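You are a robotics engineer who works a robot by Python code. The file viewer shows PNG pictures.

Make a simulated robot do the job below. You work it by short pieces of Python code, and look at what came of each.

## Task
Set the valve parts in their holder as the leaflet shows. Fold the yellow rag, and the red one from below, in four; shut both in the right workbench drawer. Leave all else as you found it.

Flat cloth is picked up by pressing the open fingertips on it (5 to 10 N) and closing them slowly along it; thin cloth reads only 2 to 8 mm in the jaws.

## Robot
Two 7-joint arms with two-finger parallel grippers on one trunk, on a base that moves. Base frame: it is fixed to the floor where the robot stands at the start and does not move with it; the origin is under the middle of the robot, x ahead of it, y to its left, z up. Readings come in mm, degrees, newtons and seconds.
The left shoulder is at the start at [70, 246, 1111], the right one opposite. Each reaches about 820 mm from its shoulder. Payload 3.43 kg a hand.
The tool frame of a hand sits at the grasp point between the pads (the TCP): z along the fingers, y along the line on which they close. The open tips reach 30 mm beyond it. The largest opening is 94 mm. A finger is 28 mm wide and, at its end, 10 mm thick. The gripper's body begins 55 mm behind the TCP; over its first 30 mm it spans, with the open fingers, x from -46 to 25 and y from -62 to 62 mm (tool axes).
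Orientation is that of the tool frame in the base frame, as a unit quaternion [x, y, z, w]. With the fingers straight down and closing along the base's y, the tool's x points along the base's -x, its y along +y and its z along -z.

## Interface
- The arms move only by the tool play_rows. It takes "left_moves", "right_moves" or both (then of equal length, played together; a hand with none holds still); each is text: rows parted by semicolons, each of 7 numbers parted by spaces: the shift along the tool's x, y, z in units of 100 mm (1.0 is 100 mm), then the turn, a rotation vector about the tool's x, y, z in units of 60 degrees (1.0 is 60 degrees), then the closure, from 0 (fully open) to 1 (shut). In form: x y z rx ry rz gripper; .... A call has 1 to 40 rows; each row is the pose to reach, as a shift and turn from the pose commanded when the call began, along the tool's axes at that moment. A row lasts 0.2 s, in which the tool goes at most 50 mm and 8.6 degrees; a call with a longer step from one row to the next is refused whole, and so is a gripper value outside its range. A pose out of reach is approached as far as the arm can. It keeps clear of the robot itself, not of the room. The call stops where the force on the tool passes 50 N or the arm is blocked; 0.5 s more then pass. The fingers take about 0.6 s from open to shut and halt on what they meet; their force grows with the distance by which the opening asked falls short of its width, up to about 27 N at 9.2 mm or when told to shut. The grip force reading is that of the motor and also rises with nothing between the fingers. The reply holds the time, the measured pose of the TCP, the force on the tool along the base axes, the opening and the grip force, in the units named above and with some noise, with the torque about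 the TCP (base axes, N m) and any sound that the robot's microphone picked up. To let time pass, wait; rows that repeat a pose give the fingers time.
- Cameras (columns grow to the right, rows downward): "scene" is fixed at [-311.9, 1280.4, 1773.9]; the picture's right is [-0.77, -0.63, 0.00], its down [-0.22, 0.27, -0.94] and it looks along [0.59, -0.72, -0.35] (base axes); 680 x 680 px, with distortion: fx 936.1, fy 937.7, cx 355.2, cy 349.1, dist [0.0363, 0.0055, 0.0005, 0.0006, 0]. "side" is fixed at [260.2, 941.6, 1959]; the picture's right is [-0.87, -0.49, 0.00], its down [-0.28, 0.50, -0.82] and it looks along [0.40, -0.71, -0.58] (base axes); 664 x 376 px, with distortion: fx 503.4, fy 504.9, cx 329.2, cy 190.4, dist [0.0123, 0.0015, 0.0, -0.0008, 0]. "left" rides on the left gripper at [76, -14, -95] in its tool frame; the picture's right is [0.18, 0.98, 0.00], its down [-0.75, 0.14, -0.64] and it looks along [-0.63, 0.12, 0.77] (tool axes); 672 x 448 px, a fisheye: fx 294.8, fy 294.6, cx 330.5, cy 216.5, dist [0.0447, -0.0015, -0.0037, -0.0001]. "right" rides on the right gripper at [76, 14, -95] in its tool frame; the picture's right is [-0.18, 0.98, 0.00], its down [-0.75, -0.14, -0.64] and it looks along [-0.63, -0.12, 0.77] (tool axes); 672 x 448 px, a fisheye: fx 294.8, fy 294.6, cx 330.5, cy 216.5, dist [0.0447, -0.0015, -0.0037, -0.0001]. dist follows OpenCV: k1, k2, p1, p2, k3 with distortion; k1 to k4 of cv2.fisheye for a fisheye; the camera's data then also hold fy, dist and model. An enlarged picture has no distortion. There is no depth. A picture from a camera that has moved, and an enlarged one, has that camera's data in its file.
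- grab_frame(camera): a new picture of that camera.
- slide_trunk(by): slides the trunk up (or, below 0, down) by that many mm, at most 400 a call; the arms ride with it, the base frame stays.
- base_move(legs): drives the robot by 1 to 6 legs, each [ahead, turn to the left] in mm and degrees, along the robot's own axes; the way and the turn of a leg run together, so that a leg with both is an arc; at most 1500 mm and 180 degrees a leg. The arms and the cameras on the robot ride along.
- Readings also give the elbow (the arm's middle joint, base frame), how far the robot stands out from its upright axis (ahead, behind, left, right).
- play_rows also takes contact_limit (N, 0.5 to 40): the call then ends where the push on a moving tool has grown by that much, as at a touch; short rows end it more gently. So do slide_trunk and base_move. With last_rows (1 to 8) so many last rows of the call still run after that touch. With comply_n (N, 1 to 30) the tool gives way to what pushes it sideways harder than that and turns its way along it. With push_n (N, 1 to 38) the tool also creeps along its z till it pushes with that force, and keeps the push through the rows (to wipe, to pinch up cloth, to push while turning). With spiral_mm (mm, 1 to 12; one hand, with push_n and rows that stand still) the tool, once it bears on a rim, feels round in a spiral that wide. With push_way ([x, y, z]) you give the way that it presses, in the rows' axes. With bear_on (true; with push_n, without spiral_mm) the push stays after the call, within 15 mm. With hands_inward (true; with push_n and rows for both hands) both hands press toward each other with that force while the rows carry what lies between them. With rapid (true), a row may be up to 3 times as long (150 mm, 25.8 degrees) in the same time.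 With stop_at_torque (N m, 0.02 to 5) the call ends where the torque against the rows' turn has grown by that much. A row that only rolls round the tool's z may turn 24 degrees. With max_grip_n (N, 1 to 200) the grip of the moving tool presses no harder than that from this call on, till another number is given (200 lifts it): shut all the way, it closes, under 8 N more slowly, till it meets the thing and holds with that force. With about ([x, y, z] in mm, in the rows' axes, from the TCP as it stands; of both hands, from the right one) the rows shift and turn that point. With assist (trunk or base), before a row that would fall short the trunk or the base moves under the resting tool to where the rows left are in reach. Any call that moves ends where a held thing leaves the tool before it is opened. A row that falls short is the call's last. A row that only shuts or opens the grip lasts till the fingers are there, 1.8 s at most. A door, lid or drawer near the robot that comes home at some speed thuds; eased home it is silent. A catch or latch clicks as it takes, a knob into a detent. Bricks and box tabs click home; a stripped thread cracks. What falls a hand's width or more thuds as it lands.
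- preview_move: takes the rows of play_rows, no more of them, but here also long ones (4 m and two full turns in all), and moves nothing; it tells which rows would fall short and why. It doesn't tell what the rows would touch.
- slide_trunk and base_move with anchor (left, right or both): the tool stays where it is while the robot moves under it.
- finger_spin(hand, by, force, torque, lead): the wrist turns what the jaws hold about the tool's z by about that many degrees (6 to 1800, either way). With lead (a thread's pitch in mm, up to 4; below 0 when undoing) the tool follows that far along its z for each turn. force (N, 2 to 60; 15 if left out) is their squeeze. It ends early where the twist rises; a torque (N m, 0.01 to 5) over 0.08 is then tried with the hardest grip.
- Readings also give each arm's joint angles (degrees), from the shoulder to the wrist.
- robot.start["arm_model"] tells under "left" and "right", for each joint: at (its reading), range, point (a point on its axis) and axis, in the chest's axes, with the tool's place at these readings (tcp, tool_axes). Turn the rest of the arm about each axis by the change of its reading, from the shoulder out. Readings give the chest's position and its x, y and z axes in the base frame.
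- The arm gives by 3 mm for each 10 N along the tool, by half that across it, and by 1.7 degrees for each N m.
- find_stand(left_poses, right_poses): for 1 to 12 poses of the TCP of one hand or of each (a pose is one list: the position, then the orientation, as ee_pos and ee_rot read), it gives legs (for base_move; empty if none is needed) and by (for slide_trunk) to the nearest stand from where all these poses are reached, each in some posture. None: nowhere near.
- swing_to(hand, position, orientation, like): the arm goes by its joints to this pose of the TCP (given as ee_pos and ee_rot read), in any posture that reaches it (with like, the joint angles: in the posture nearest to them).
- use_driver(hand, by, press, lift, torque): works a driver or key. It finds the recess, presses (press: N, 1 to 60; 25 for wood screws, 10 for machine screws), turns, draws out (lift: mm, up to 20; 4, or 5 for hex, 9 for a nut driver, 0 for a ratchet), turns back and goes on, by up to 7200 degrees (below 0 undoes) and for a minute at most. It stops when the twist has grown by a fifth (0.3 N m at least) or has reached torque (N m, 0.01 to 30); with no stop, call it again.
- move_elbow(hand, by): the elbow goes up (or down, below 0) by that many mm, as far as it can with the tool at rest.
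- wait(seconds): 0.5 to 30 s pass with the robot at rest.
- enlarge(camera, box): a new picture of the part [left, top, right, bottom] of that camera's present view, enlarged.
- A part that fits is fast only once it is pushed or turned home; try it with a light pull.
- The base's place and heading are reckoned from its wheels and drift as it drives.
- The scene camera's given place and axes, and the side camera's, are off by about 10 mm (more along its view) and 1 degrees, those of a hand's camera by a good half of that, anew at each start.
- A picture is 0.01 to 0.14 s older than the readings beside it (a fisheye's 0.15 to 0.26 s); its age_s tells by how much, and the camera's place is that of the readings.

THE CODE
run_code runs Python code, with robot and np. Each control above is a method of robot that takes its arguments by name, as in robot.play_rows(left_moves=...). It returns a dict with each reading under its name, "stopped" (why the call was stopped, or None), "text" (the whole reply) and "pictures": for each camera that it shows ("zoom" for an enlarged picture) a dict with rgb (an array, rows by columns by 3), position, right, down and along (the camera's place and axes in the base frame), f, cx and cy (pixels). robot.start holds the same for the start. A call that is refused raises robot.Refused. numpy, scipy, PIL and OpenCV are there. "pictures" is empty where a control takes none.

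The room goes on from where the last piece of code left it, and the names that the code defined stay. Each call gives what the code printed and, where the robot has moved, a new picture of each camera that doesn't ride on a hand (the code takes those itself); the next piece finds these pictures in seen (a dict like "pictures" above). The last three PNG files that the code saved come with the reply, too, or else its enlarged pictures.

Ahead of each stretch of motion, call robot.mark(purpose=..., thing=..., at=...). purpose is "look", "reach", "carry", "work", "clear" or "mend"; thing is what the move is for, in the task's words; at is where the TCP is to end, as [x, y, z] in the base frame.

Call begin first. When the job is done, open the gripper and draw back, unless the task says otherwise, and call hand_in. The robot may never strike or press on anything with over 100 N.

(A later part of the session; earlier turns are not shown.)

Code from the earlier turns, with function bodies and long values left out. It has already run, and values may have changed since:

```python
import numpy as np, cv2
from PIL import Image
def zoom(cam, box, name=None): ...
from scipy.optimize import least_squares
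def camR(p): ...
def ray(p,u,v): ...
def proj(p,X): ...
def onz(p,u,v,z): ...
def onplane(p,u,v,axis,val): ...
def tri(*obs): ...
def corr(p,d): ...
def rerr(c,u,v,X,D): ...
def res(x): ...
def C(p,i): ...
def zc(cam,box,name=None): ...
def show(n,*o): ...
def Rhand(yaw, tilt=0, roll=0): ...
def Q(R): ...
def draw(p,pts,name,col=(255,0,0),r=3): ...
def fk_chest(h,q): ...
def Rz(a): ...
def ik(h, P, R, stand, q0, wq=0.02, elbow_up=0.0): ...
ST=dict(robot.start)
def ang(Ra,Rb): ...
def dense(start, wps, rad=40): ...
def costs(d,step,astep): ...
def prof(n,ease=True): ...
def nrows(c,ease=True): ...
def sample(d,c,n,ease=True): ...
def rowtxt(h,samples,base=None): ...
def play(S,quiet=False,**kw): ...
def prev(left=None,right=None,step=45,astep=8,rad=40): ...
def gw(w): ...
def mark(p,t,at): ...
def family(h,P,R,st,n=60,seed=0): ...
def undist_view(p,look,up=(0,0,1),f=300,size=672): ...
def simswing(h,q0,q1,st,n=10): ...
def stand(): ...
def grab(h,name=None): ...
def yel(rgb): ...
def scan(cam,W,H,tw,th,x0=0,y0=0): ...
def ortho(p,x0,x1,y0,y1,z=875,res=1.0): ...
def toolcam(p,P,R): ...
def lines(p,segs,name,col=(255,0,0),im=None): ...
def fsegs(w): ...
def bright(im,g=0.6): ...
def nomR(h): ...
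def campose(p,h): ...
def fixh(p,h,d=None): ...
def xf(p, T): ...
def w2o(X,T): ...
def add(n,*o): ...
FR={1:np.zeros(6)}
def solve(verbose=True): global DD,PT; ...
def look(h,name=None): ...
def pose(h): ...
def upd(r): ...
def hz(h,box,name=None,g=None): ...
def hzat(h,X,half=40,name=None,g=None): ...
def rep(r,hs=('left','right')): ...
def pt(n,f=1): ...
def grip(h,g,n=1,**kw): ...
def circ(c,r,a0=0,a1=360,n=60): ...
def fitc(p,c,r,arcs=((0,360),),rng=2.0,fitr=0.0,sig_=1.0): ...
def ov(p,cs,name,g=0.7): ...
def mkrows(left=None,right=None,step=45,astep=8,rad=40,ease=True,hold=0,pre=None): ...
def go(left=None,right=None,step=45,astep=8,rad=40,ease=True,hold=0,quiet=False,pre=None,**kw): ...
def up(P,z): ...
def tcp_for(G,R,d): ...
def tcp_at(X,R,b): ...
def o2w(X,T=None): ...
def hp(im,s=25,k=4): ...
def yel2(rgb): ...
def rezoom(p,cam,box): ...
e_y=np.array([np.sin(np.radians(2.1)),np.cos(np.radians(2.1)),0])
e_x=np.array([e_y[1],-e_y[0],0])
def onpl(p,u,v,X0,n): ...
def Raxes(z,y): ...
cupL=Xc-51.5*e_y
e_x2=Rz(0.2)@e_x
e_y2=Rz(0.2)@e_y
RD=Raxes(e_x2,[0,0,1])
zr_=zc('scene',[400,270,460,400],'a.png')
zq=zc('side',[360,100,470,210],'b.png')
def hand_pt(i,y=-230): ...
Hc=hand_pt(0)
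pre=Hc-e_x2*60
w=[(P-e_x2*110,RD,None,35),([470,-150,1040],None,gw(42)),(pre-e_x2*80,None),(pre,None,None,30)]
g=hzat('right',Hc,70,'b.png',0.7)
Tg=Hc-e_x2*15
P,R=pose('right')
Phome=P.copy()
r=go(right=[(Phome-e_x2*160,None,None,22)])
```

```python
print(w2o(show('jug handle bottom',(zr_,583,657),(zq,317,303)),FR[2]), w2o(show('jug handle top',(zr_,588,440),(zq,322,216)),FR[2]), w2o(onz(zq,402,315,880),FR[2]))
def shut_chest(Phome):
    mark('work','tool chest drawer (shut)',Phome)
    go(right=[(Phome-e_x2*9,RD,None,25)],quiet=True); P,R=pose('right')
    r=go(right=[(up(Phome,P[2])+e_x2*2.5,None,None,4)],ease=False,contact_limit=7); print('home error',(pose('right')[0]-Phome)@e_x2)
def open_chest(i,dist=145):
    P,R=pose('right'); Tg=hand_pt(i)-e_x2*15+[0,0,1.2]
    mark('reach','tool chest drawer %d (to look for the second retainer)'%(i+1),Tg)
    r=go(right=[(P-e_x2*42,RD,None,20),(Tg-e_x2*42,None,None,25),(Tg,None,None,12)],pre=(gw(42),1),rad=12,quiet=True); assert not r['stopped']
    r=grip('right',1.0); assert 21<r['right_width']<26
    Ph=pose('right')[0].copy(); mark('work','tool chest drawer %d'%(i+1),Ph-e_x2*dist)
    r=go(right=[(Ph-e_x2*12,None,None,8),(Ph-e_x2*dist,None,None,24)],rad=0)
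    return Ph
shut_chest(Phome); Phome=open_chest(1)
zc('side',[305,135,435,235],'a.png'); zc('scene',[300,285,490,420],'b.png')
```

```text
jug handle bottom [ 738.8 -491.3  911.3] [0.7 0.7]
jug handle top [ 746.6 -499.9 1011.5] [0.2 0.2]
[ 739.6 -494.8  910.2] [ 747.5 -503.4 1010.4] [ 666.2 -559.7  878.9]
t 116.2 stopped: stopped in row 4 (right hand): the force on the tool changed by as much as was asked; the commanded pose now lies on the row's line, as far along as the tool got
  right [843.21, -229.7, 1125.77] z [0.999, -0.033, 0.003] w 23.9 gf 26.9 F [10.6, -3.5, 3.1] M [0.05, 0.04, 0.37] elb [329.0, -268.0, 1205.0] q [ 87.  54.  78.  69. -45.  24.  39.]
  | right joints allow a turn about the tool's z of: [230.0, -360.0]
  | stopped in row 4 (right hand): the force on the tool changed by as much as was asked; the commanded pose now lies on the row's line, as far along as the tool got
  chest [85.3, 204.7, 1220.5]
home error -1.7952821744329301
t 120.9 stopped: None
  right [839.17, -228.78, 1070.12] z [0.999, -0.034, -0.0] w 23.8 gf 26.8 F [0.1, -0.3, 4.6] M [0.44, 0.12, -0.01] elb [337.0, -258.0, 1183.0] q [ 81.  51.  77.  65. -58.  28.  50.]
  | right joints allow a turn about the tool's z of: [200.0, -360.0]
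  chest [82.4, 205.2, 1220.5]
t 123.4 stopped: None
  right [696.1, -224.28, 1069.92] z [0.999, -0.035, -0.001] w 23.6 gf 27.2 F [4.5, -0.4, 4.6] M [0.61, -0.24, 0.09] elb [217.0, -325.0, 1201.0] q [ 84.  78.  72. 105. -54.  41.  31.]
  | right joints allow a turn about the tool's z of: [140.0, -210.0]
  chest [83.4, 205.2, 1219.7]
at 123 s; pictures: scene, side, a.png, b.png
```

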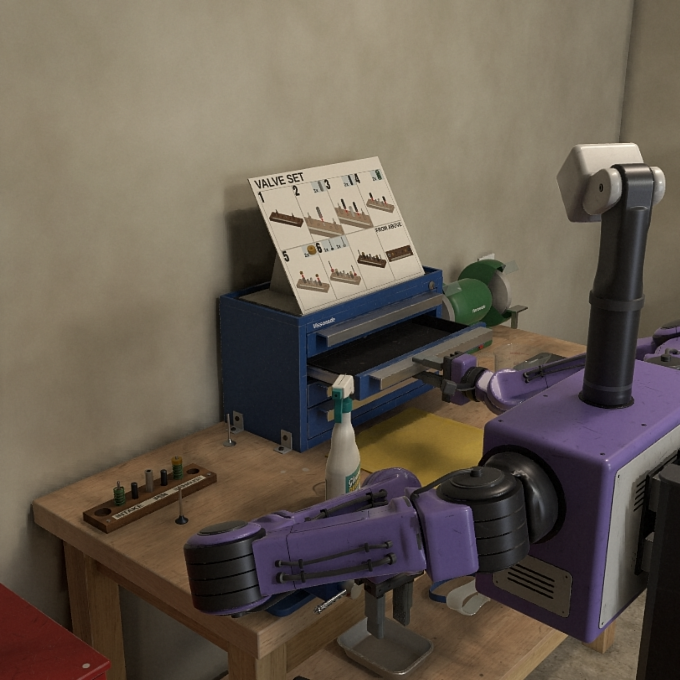

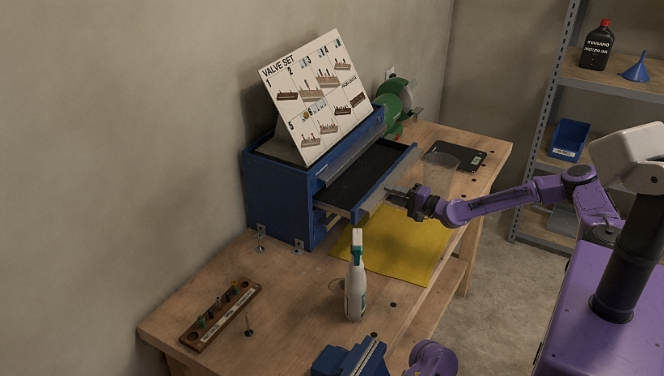

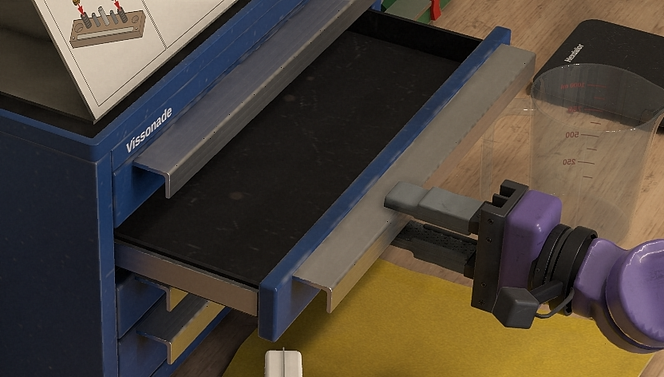

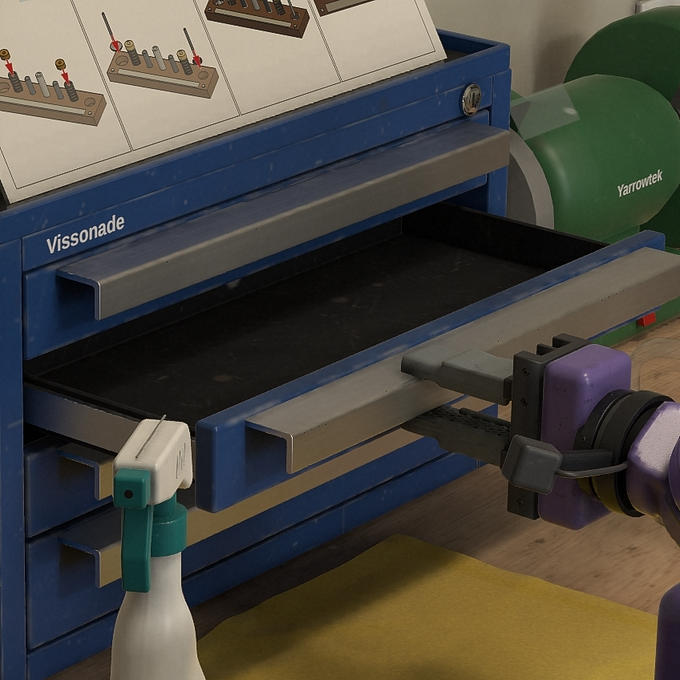

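```python
shut_chest(Phome); Phome=open_chest(2,88)
zc('side',[305,145,415,245],'a.png'); zc('scene',[300,305,470,430],'b.png')
```

```text
t 126.8 stopped: None
  right [839.18, -228.78, 1070.21] z [0.999, -0.032, 0.0] w 23.6 gf 26.9 F [-2.7, -0.1, 2.5] M [0.5, -0.1, 0.05] elb [336.0, -258.0, 1181.0] q [ 80.  51.  78.  65. -59.  27.  50.]
  | right joints allow a turn about the tool's z of: [200.0, -360.0]
  | heard: click
  chest [81.9, 205.3, 1220.5]
home error 0.01013560820598713
t 131.3 stopped: None
  right [845.31, -230.64, 1014.23] z [0.999, -0.034, 0.004] w 23.9 gf 27.1 F [-1.5, 1.4, 5.7] M [0.48, -0.07, -0.12] elb [355.0, -234.0, 1158.0] q [ 76.  44.  75.  54. -71.  32.  64.]
  | right joints allow a turn about the tool's z of: [110.0, -350.0]
  chest [82.3, 205.3, 1220.7]
t 133.2 stopped: None
  right [759.28, -227.85, 1014.11] z [0.999, -0.036, 0.001] w 23.6 gf 26.7 F [2.3, 0.6, 5.5] M [0.72, -0.28, 0.3] elb [285.0, -294.0, 1175.0] q [ 76.  63.  74.  83. -64.  41.  45.]
  | right joints allow a turn about the tool's z of: [130.0, -300.0]
  chest [83.0, 205.5, 1220.1]
at 133 s; pictures: scene, side, a.png, b.png
```

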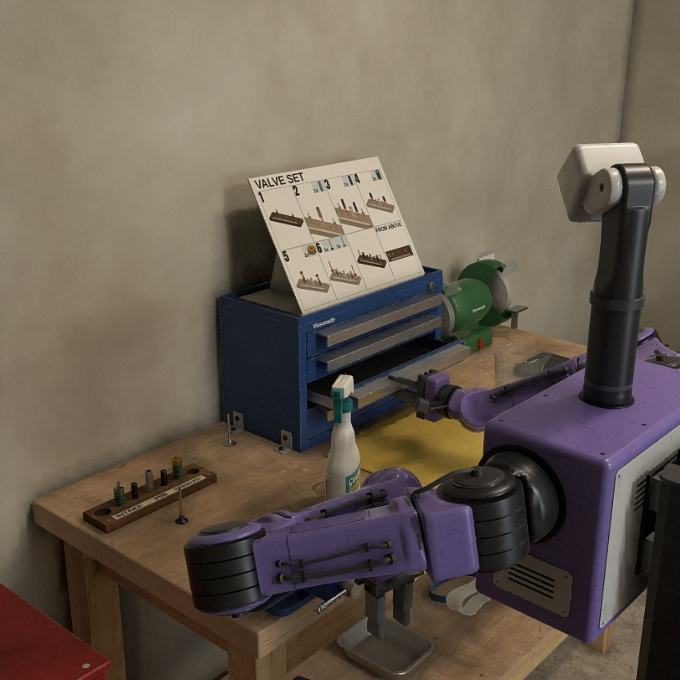

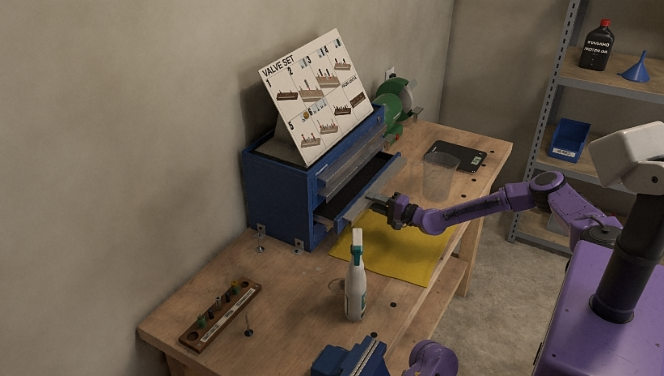

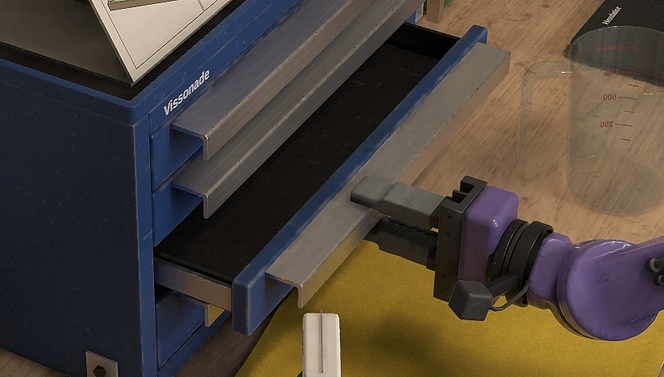

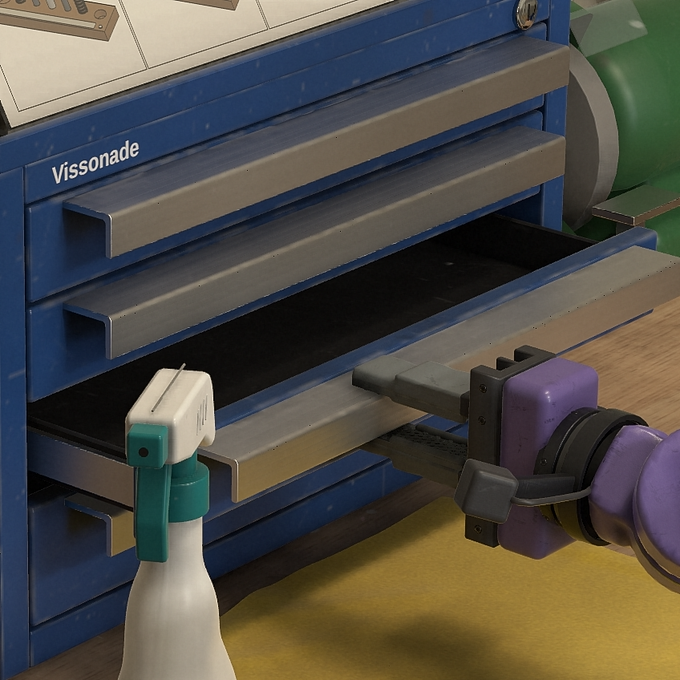

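```python
shut_chest(Phome)
r=prev(right=[(pose('right')[0]-e_x2*42,RD),(hand_pt(3)-e_x2*57,None),(hand_pt(3)-e_x2*15,None)]); assert 'every row' in r['text']
Phome=open_chest(3,88)
zc('side',[305,160,415,260],'a.png'); zc('scene',[300,320,470,450],'b.png')
```

```text
t 136.0 stopped: None
  right [845.54, -230.63, 1014.32] z [1.0, -0.029, 0.0] w 23.6 gf 27.1 F [-3.5, 0.3, 4.9] M [0.69, 0.13, -0.11] elb [354.0, -234.0, 1155.0] q [ 75.  44.  76.  54. -72.  31.  64.]
  | right joints allow a turn about the tool's z of: [110.0, -250.0]
  | heard: click
  chest [81.5, 205.4, 1219.8]
home error 0.2312982446993513
4 rows: every row is in reach
t 140.9 stopped: None
  right [845.88, -230.36, 958.51] z [1.0, -0.031, 0.007] w 23.9 gf 27.2 F [1.3, -0.5, 9.7] M [0.51, -0.15, 0.09] elb [370.0, -201.0, 1128.0] q [ 71.  36.  70.  41. -81.  38.  76.]
  | right joints allow a turn about the tool's z of: [100.0, -250.0]
  chest [81.9, 205.7, 1219.9]
t 142.8 stopped: None
  right [760.54, -227.61, 958.4] z [0.999, -0.037, 0.001] w 23.6 gf 27.1 F [5.1, -1.4, 8.0] M [0.68, 0.17, -0.23] elb [302.0, -277.0, 1150.0] q [ 70.  57.  73.  75. -72.  46.  52.]
  | right joints allow a turn about the tool's z of: [120.0, -230.0]
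  chest [82.6, 205.5, 1218.9]
at 143 s; pictures: scene, side, a.png, b.png
```

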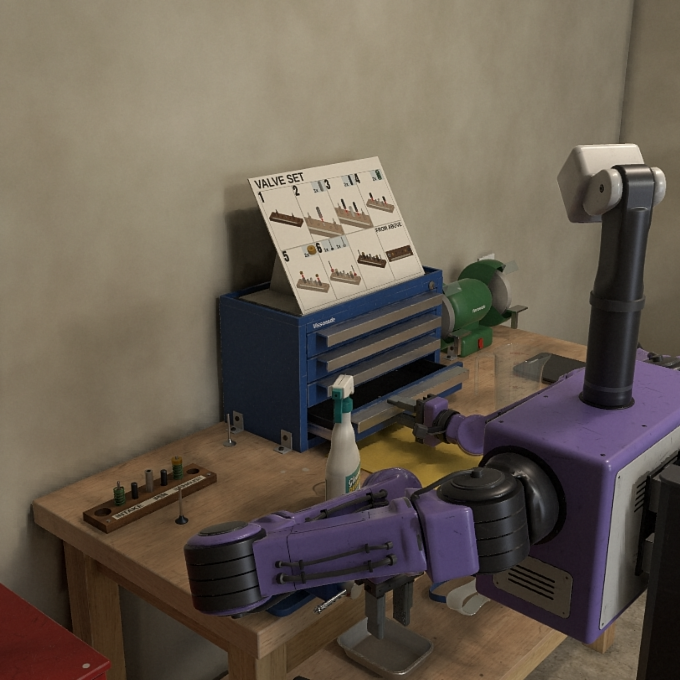

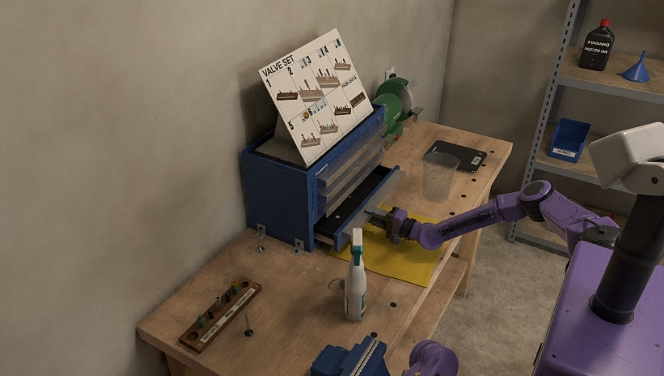

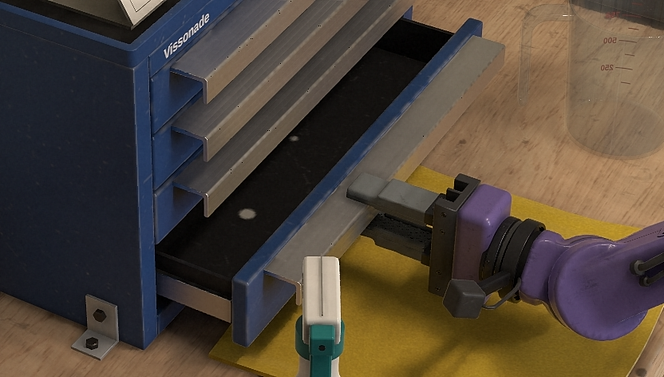

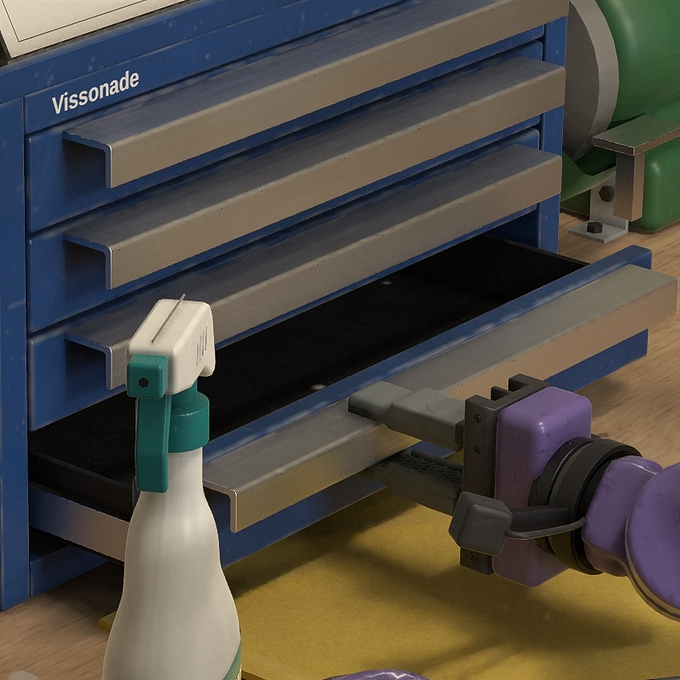

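```python
shut_chest(Phome)
def rw(p,st=None):
    st=st or stand(); return Rz(st[2])@np.array([p[0],p[1],0.])+np.array([st[0],st[1],p[2]])
P,R=pose('right'); st=stand(); print(st)
wr=[(P-e_x2*60,RD,None,25),(P-e_x2*400+[0,60,15],None,gw(60)),(rw([335,-190,800]),Rz(33)@RD)]
wl=[(rw([300,70,1010]),None),(rw([325,10,1085]),Rhand(-15))]
r=prev(right=[x[:3] for x in wr],left=wl,rad=80)
q=np.array(ST['left_joint angles']); q,e,pts=ik('left',wl[-1][0],wl[-1][1],st,q,wq=0.05); print(q,e,pts[3])
z2_=zc('scene',[300,290,400,430],'a.png'); zb2=zc('side',[305,240,415,330]); print('nozzle',show('n',(z2_,272,513),(zb2,321,51)))
```

```text
t 145.7 stopped: None
  right [846.34, -230.29, 958.54] z [1.0, -0.03, 0.006] w 23.6 gf 27.0 F [-6.4, 0.0, 10.1] M [0.65, 0.03, -0.12] elb [371.0, -198.0, 1124.0] q [ 70.  35.  72.  39. -83.  37.  78.]
  | right joints allow a turn about the tool's z of: [90.0, -250.0]
  | heard: click
  chest [79.9, 205.8, 1219.9]
home error 0.45644366367477657
(79.9, 205.8, -2.292442041982848, 1219.9)
16 rows: every row is in reach
[ 102.4   25.8   89.8  123.   -43.7 -107.1  118.4] 0.07607825957470253 [ 430.6  537.6 1278.7]
n [ 649.   129.9 1136.9] [0. 0.]
nozzle [ 649.   129.9 1136.9]
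at 146 s; pictures: scene, side, a.png
```

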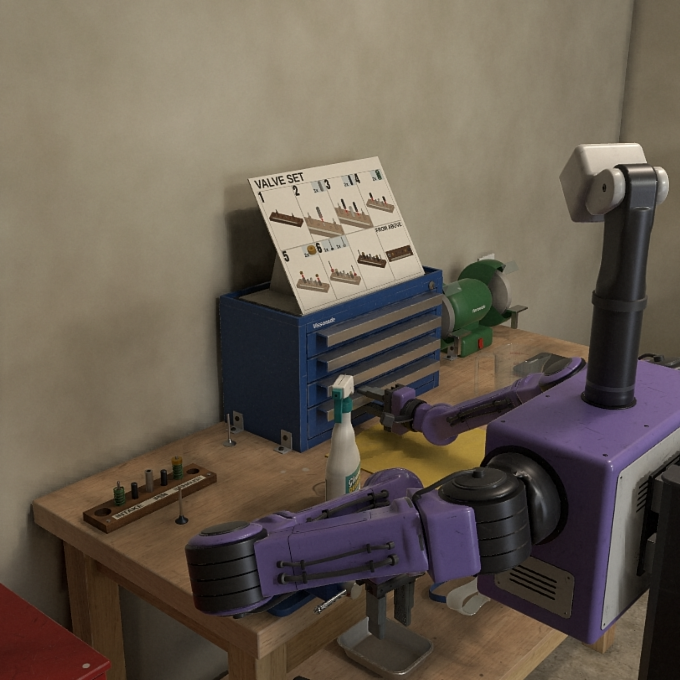

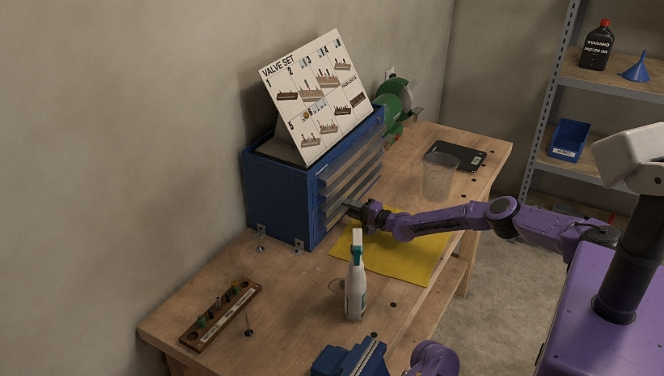

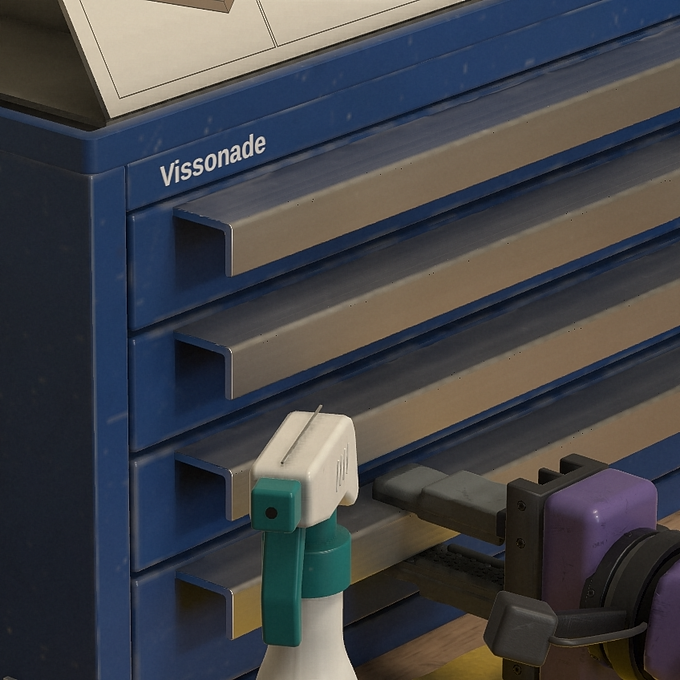

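```python
mark('clear','tool chest',wr[-1][0])
r=go(right=wr,left=wl,pre=(gw(42),1),rad=80); st=stand()
el=np.array(r['left_elbow']); rad_=np.hypot(el[0]-st[0],el[1]-st[1]); print('elbow radius',rad_)
assert not r['stopped'] and (rad_<485 or el[2]>1260)
mark('reach','right workbench drawer',[528,-626,768])
r=upd(robot.base_move(legs=[[0,-85],[476,0],[0,52]])); rep(r); print(stand())
look('left','a.png'); look('right','b.png')
```

```text
t 150.8 stopped: None
  left [408.58, 202.68, 1083.69] z [-0.007, 0.001, -1.0] w 40.5 gf 0.0 F [1.8, -0.8, 0.3] M [0.1, 0.25, 0.01] elb [435.0, 539.0, 1271.0] q [ 101.   26.   91.  123.  -44. -109.  119.]
  right [408.63, -2.61, 793.25] z [0.855, 0.517, -0.023] w 59.8 gf 0.0 F [-0.5, 3.5, 0.3] M [0.02, 0.04, -0.43] elb [244.0, -279.0, 1082.0] q [  44.   57.   53.  102. -119.   85.   31.]
  | left joints allow a turn about the tool's z of: [330.0, -120.0]
  | right joints allow a turn about the tool's z of: [150.0, -210.0]
  chest [83.3, 205.0, 1219.7]
elbow radius 485.02462824066987
t 160.1 stopped: None
  left [381.34, -437.47, 1084.55] z [-0.003, 0.003, -1.0] w 40.5 gf 0.0 F [1.3, -1.4, 0.3] M [0.19, 0.18, 0.03] elb [581.0, -165.0, 1273.0] q [ 101.   26.   91.  123.  -43. -108.  119.]
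  right [272.56, -611.86, 792.64] z [1.0, -0.013, -0.025] w 59.8 gf 0.0 F [1.3, 3.1, 0.5] M [0.02, 0.05, -0.42] elb [-13.0, -759.0, 1082.0] q [  45.   57.   52.  102. -119.   85.   31.]
  chest [106.4, -262.9, 1219.7]
(106.4, -262.9, -34.15410662986839, 1219.7)
at 160 s; pictures: scene, side, a.png, b.png
```

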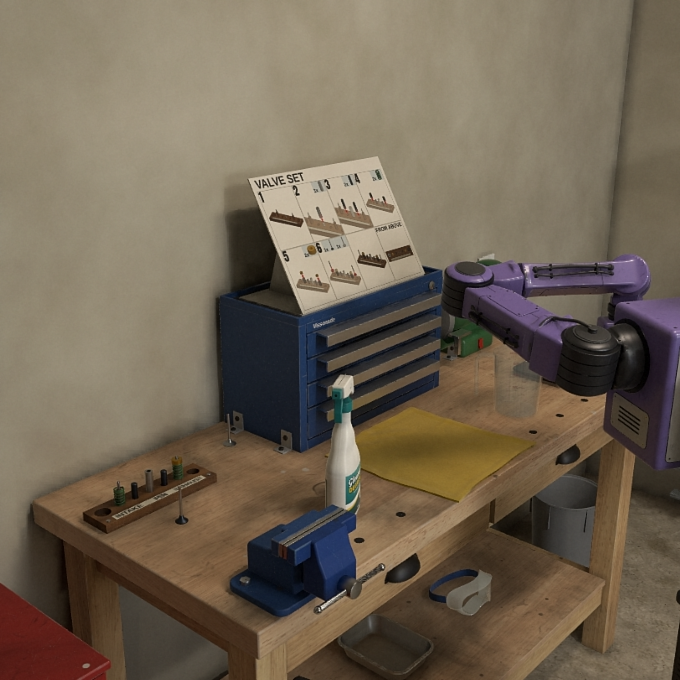

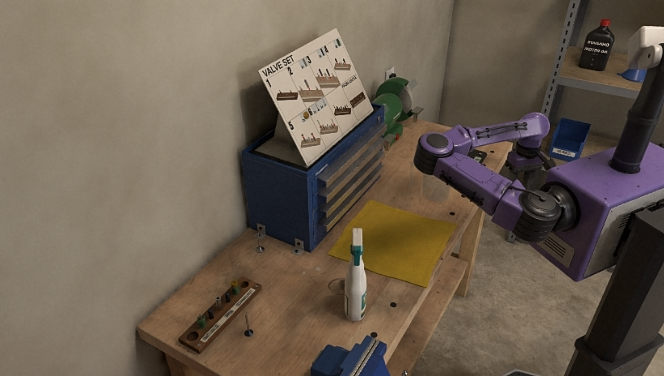

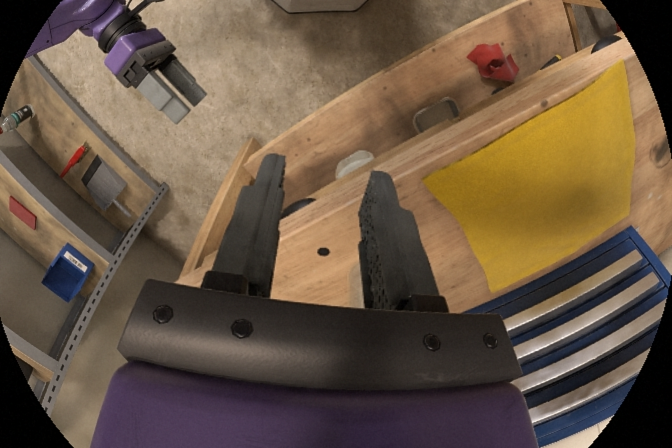

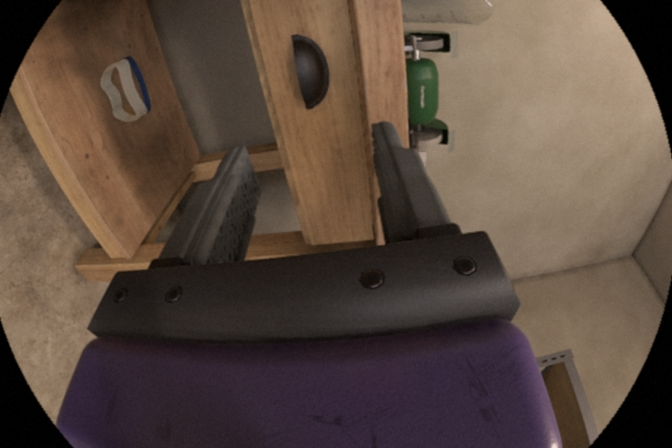

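```python
g=hz('right',[265,25,355,115],'a.png',0.6); gl=hz('left',[400,30,660,310],'b.png',0.8); hz('left',[0,50,180,320],'c.png',0.8)
```

```text
at 160 s; pictures: a.png, b.png, c.png
```

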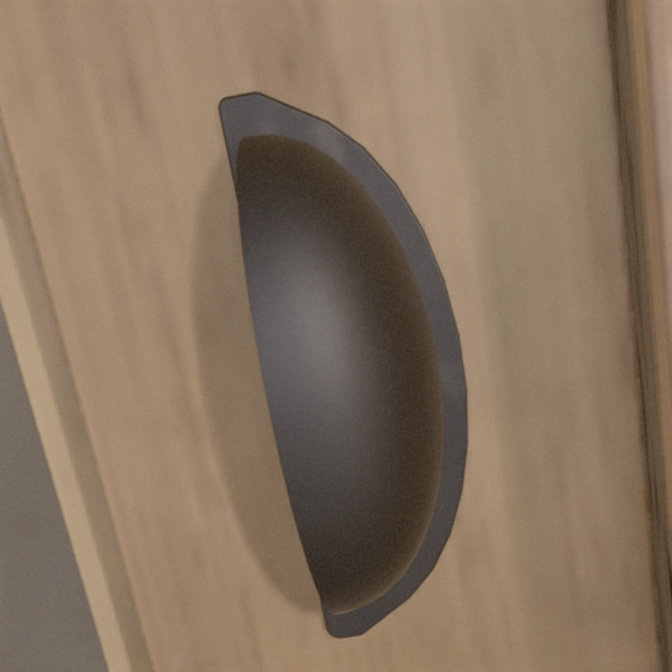

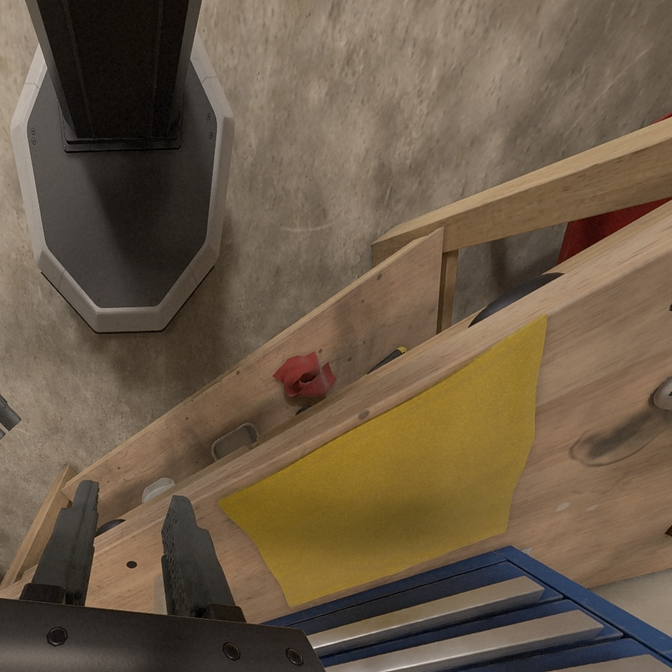

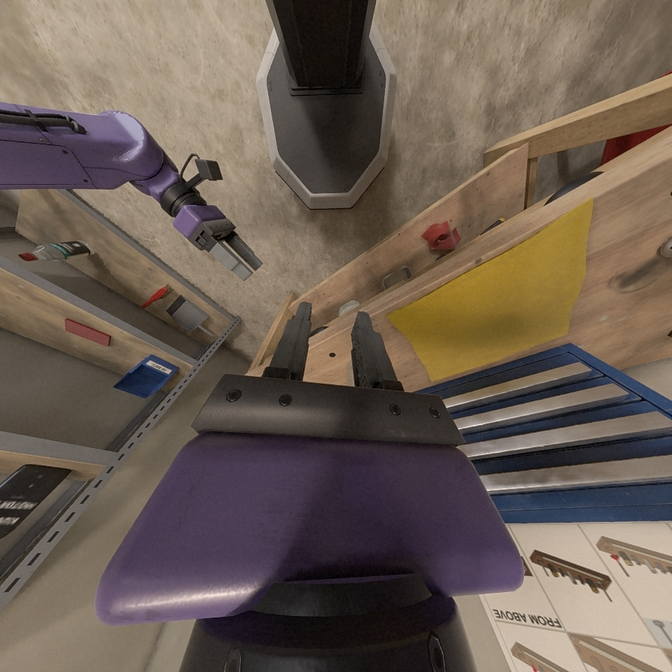

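```python
def reg2d(A,B):  # T such that o2w(A)=B
    A=np.array(A);B=np.array(B)
    s=least_squares(lambda t:(o2w(A,np.array([t[0],t[1],0,0,0,t[2]]))-B)[:,:2].ravel(),[0,0,0]); T=np.array([s.x[0],s.x[1],0,0,0,s.x[2]]); print('T',np.round(s.x,2).tolist(),'res',np.round(s.fun,1)); return T
A=[onz(gl,*uv,882) for uv in [(547,316),(219,501),(290,606),(508,532)]]+[onz(gl,131,565,878.3)]
T3=reg2d(A,[PT[n] for n in ('yFL','yFR','yBR','yBL','dog3')]); print([PT[n] for n in ('yFL','yFR','yBR','yBL')])
ex3=Rz(-T3[5])@e_x; ey3=Rz(-T3[5])@e_y
cupR0=w2o(cupL-e_y*633,T3); print(cupR0)
for dx in (-6,0,6):
    X0=cupR0+ex3*dx; a=onpl(g,220,103,X0,ex3); b=onpl(g,328,636,X0,ex3); print(dx,a,b,np.linalg.norm(a-b),(a+b)/2)
```

```text
T [26.22, 1.79, -2.66] res [ 10.8  26.8  -5.6  31.4  -7.1  19.   14.8  21.4 -12.8 -98.5]
[array([524.2, -86.8, 883. ]), array([ 536.4, -412.6,  882.4]), array([ 858.9, -398.3,  881.1]), array([847.9, -72.5, 881.9])]
[ 574.8 -638.5  750.7]
-6 [ 568.2 -578.1  749.3] [ 569.2 -681.6  748.2] 103.59356035217121 [ 568.7 -629.8  748.7]
0 [ 574.2 -578.6  748.2] [ 575.3 -683.8  747.2] 105.18699691538711 [ 574.7 -631.2  747.7]
6 [ 580.2 -579.2  747.2] [ 581.3 -685.9  746.1] 106.7804334786028 [ 580.8 -632.5  746.7]
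at 160 s; pictures: none, as the robot has not moved
```

```python
T3=reg2d(A,[PT[n] for n in ('yFL','yFR','yBR','yBL','dog4')])
ex3=Rz(-T3[5])@e_x; ey3=Rz(-T3[5])@e_y
cupR0=w2o(cupL-e_y*633,T3); print(cupR0)
for dx in (-4,0,4):
    X0=cupR0+ex3*dx; a=onpl(g,220,103,X0,ex3); b=onpl(g,328,636,X0,ex3); print(dx,a,b,np.linalg.norm(a-b),(a+b)/2)
```

```text
T [4.81, -12.54, -0.47] res [ 1.6 -2.3 -2.5  2.4 -4.4  2.3  5.   4.8  0.5 -7.2]
[ 562.4 -610.9  750.7]
-4 [ 559.4 -577.2  750.8] [ 556.6 -677.1  750.4] 99.92082529164439 [ 558.  -627.2  750.6]
0 [ 563.4 -577.6  750.1] [ 560.5 -678.5  749.7] 100.96584676806967 [ 562.  -628.1  749.9]
4 [ 567.4 -578.   749.4] [ 564.5 -679.9  749. ] 102.01086824449496 [ 565.9 -629.   749.2]
at 160 s; pictures: none, as the robot has not moved
```

```python
ex3=Rz(0.3)@e_x; ey3=Rz(0.3)@e_y; RD=Raxes(ex3,[0,0,1]); cupR=np.array([563,-628,750.3])
pre=cupR-ex3*85+[0,0,17.4]
r=prev(right=[(pre-ex3*50,RD),(pre+ex3*54,None),(pre-ex3*260,None)]); assert 'every row' in r['text']
r=go(right=[(pre-ex3*50,RD,gw(56)),(pre,None,None,30)])
g=hzat('right',cupR+[0,0,17],78,'b.png',0.6)
```

```text
14 rows: every row is in reach
t 162.2 stopped: None
  right [477.93, -625.31, 768.03] z [1.0, -0.029, -0.001] w 56.8 gf 0.1 F [1.6, 3.1, -0.4] M [0.02, -0.05, -0.43] elb [120.0, -717.0, 1042.0] q [ 51.  30.  59.  74. -98.  72.  44.]
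  | right joints allow a turn about the tool's z of: [120.0, -220.0]
  chest [106.3, -263.0, 1219.1]
at 162 s; pictures: scene, side, b.png
```

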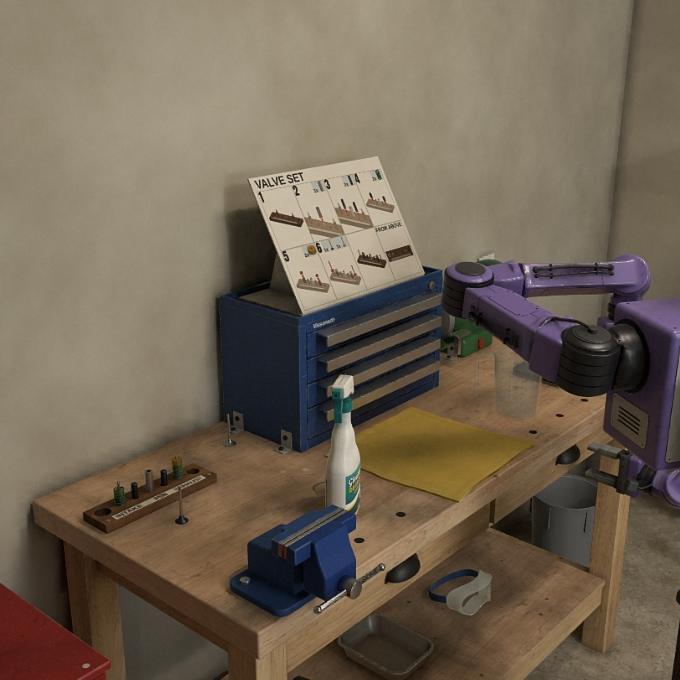

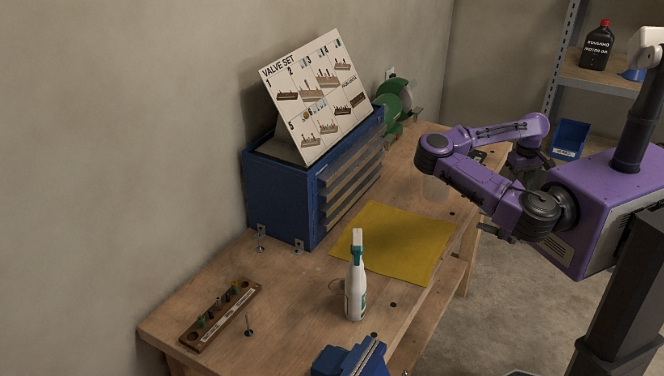

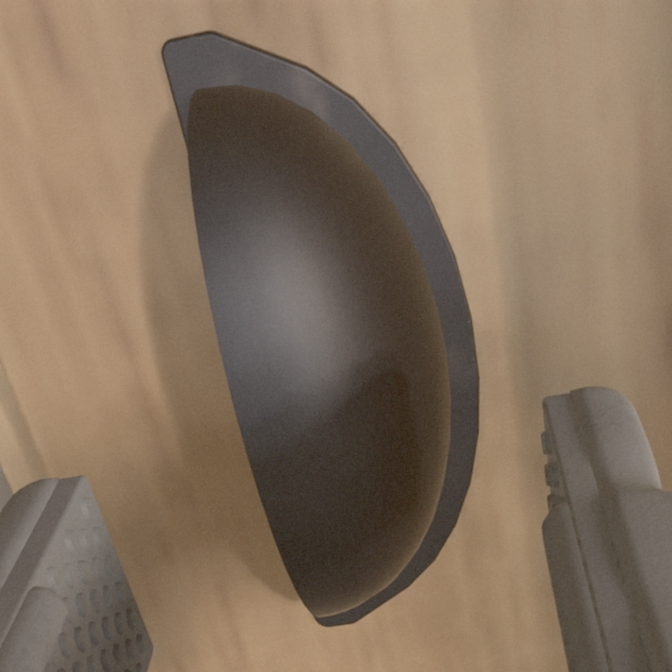

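```python
def cupfit(g,ua,ub,X0,ex):
    f=lambda d: np.linalg.norm(onpl(g,*ua,X0+ex*d,ex)-onpl(g,*ub,X0+ex*d,ex))-101.5
    d=-f(0)/(f(1)-f(0)); return (onpl(g,*ua,X0+ex*d,ex)+onpl(g,*ub,X0+ex*d,ex))/2
cupR=cupfit(g,(163,47),(319,625),cupR,ex3); print(cupR); assert np.linalg.norm(cupR-[563,-628,750.3])<5
Tg=cupR-ex3*31.3+[0,0,17.6]
r=go(right=[(Tg,RD,gw(50),20)],quiet=True); r=grip('right',1.0); assert 32<r['right_width']<38
PhomeR=pose('right')[0].copy(); mark('work','right workbench drawer',PhomeR-ex3*310)
r=go(right=[(PhomeR-ex3*20,None,None,6),(PhomeR-ex3*310,None,None,15)],rad=0)
q=look('left','a.png'); q=hz('left',[130,20,430,300],'b.png',0.7)
```

```text
[ 565.6 -628.4  751. ]
t 164.4 stopped: None
  right [533.65, -626.85, 769.0] z [0.999, -0.036, -0.002] w 33.4 gf 27.1 F [-0.3, 3.9, 2.8] M [0.09, 0.08, -0.34] elb [154.0, -691.0, 1036.0] q [ 52.  22.  62.  63. -95.  66.  50.]
  | right joints allow a turn about the tool's z of: [120.0, -220.0]
  chest [105.7, -262.3, 1219.8]
t 169.9 stopped: None
  right [227.2, -619.06, 768.96] z [0.999, -0.037, 0.009] w 33.4 gf 26.9 F [5.9, 2.2, 7.9] M [0.03, -0.11, -0.46] elb [-20.0, -750.0, 1068.0] q [  39.   56.   51.   95. -127.   97.   31.]
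  | right joints allow a turn about the tool's z of: [170.0, -210.0]
  chest [106.8, -262.5, 1219.6]
at 170 s; pictures: scene, side, a.png, b.png
```

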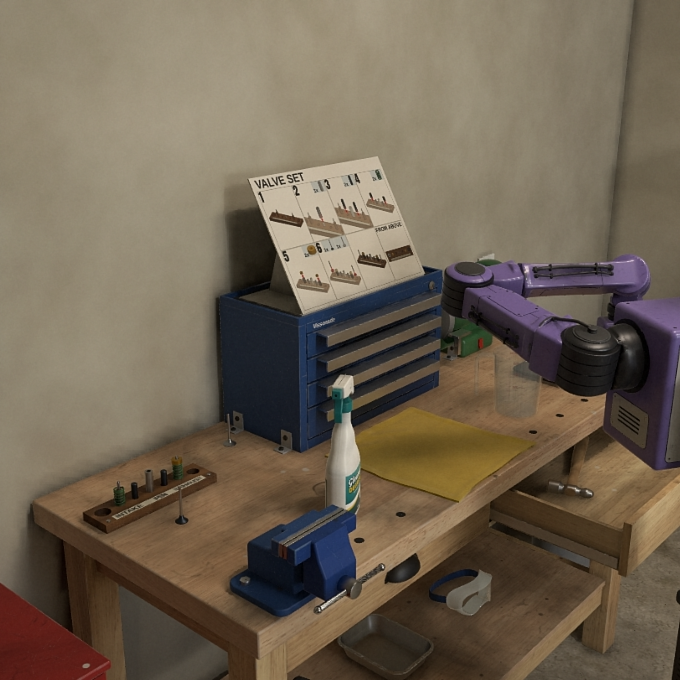

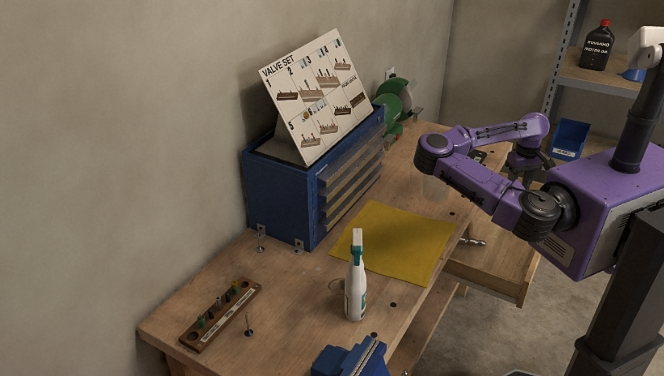

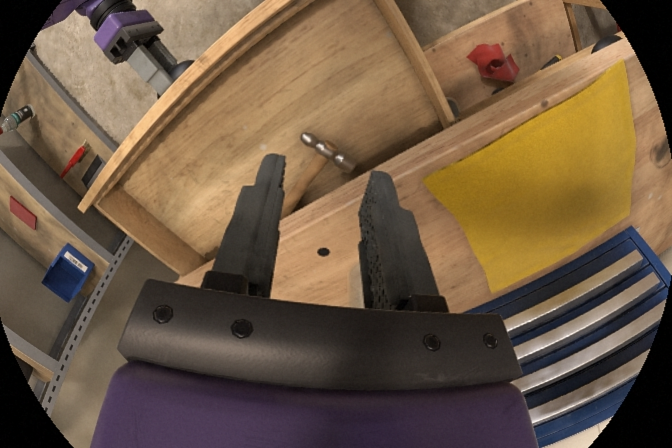

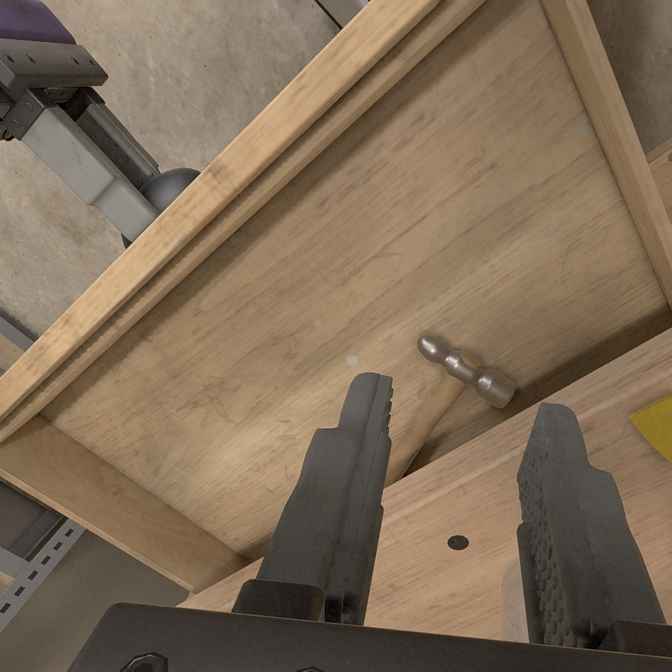

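```python
print(onz(gl,662,393,880), onz(gl,600,445,878))
zc('scene',[310,470,380,540],'a.png'); zc('scene',[490,440,620,570],'b.png'); zc('side',[325,280,395,330],'c.png')
```

```text
[686.3  43.2 880. ] [734.7  13.5 878. ]
at 170 s; pictures: a.png, b.png, c.png
```

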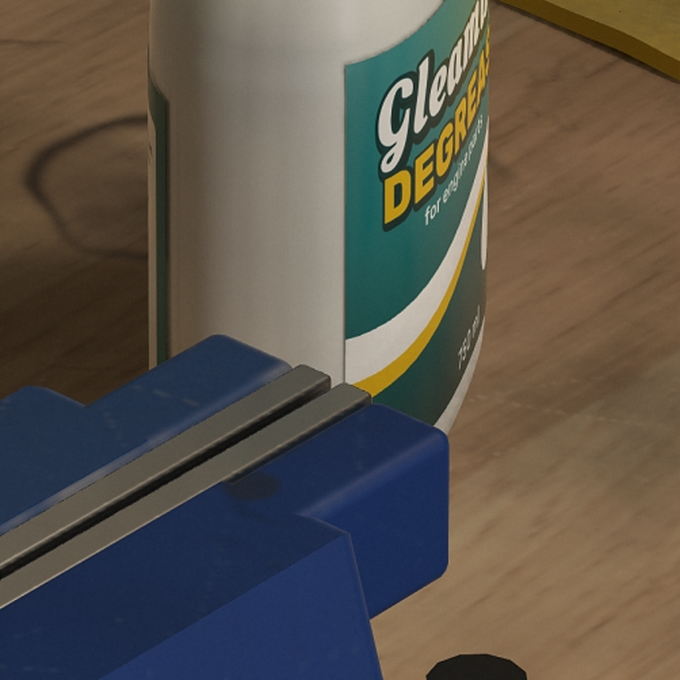

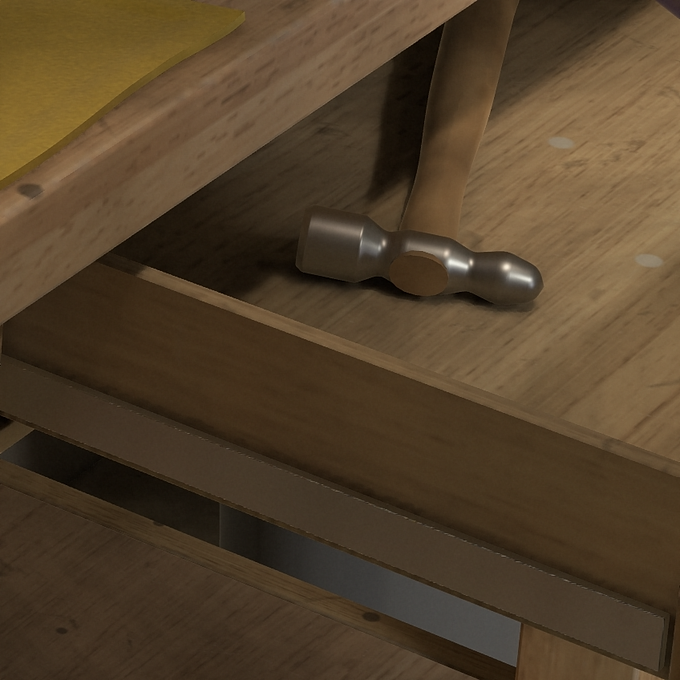

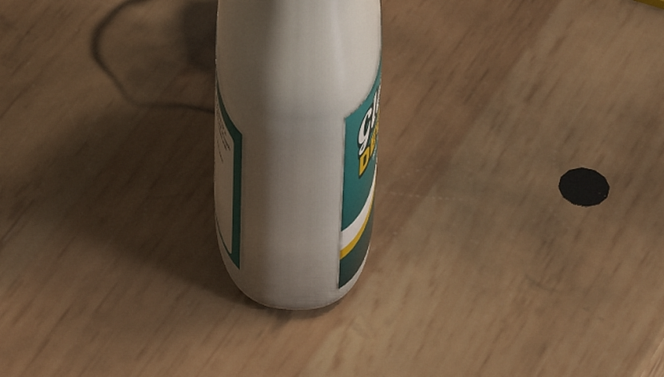

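```python
tiles=[hz('left',b) for b in ([420,130,530,240],[460,190,570,300],[520,60,630,170],[530,140,640,250],[470,110,580,220])]
acc=np.zeros((760,760,3)); cnt=np.zeros((760,760,1))
for t in tiles:
    o=ortho(t,505,885,-425,-45,z=882,res=0.5).astype(float); m=cv2.erode((o.sum(2)>0).astype(np.uint8),np.ones((7,7)))[...,None]; 
    o=o*(120/np.median(o[m[...,0]>0][:,0])); acc+=o*m; cnt+=m
im=(acc/np.maximum(cnt,1)).clip(0,255).astype(np.uint8); Image.fromarray(bright(im,.7)).save('a.png')
zc('scene',[350,370,540,510],'b.png'); zc('side',[325,195,460,290],'c.png')
```

```text
at 170 s; pictures: a.png, b.png, c.png
```

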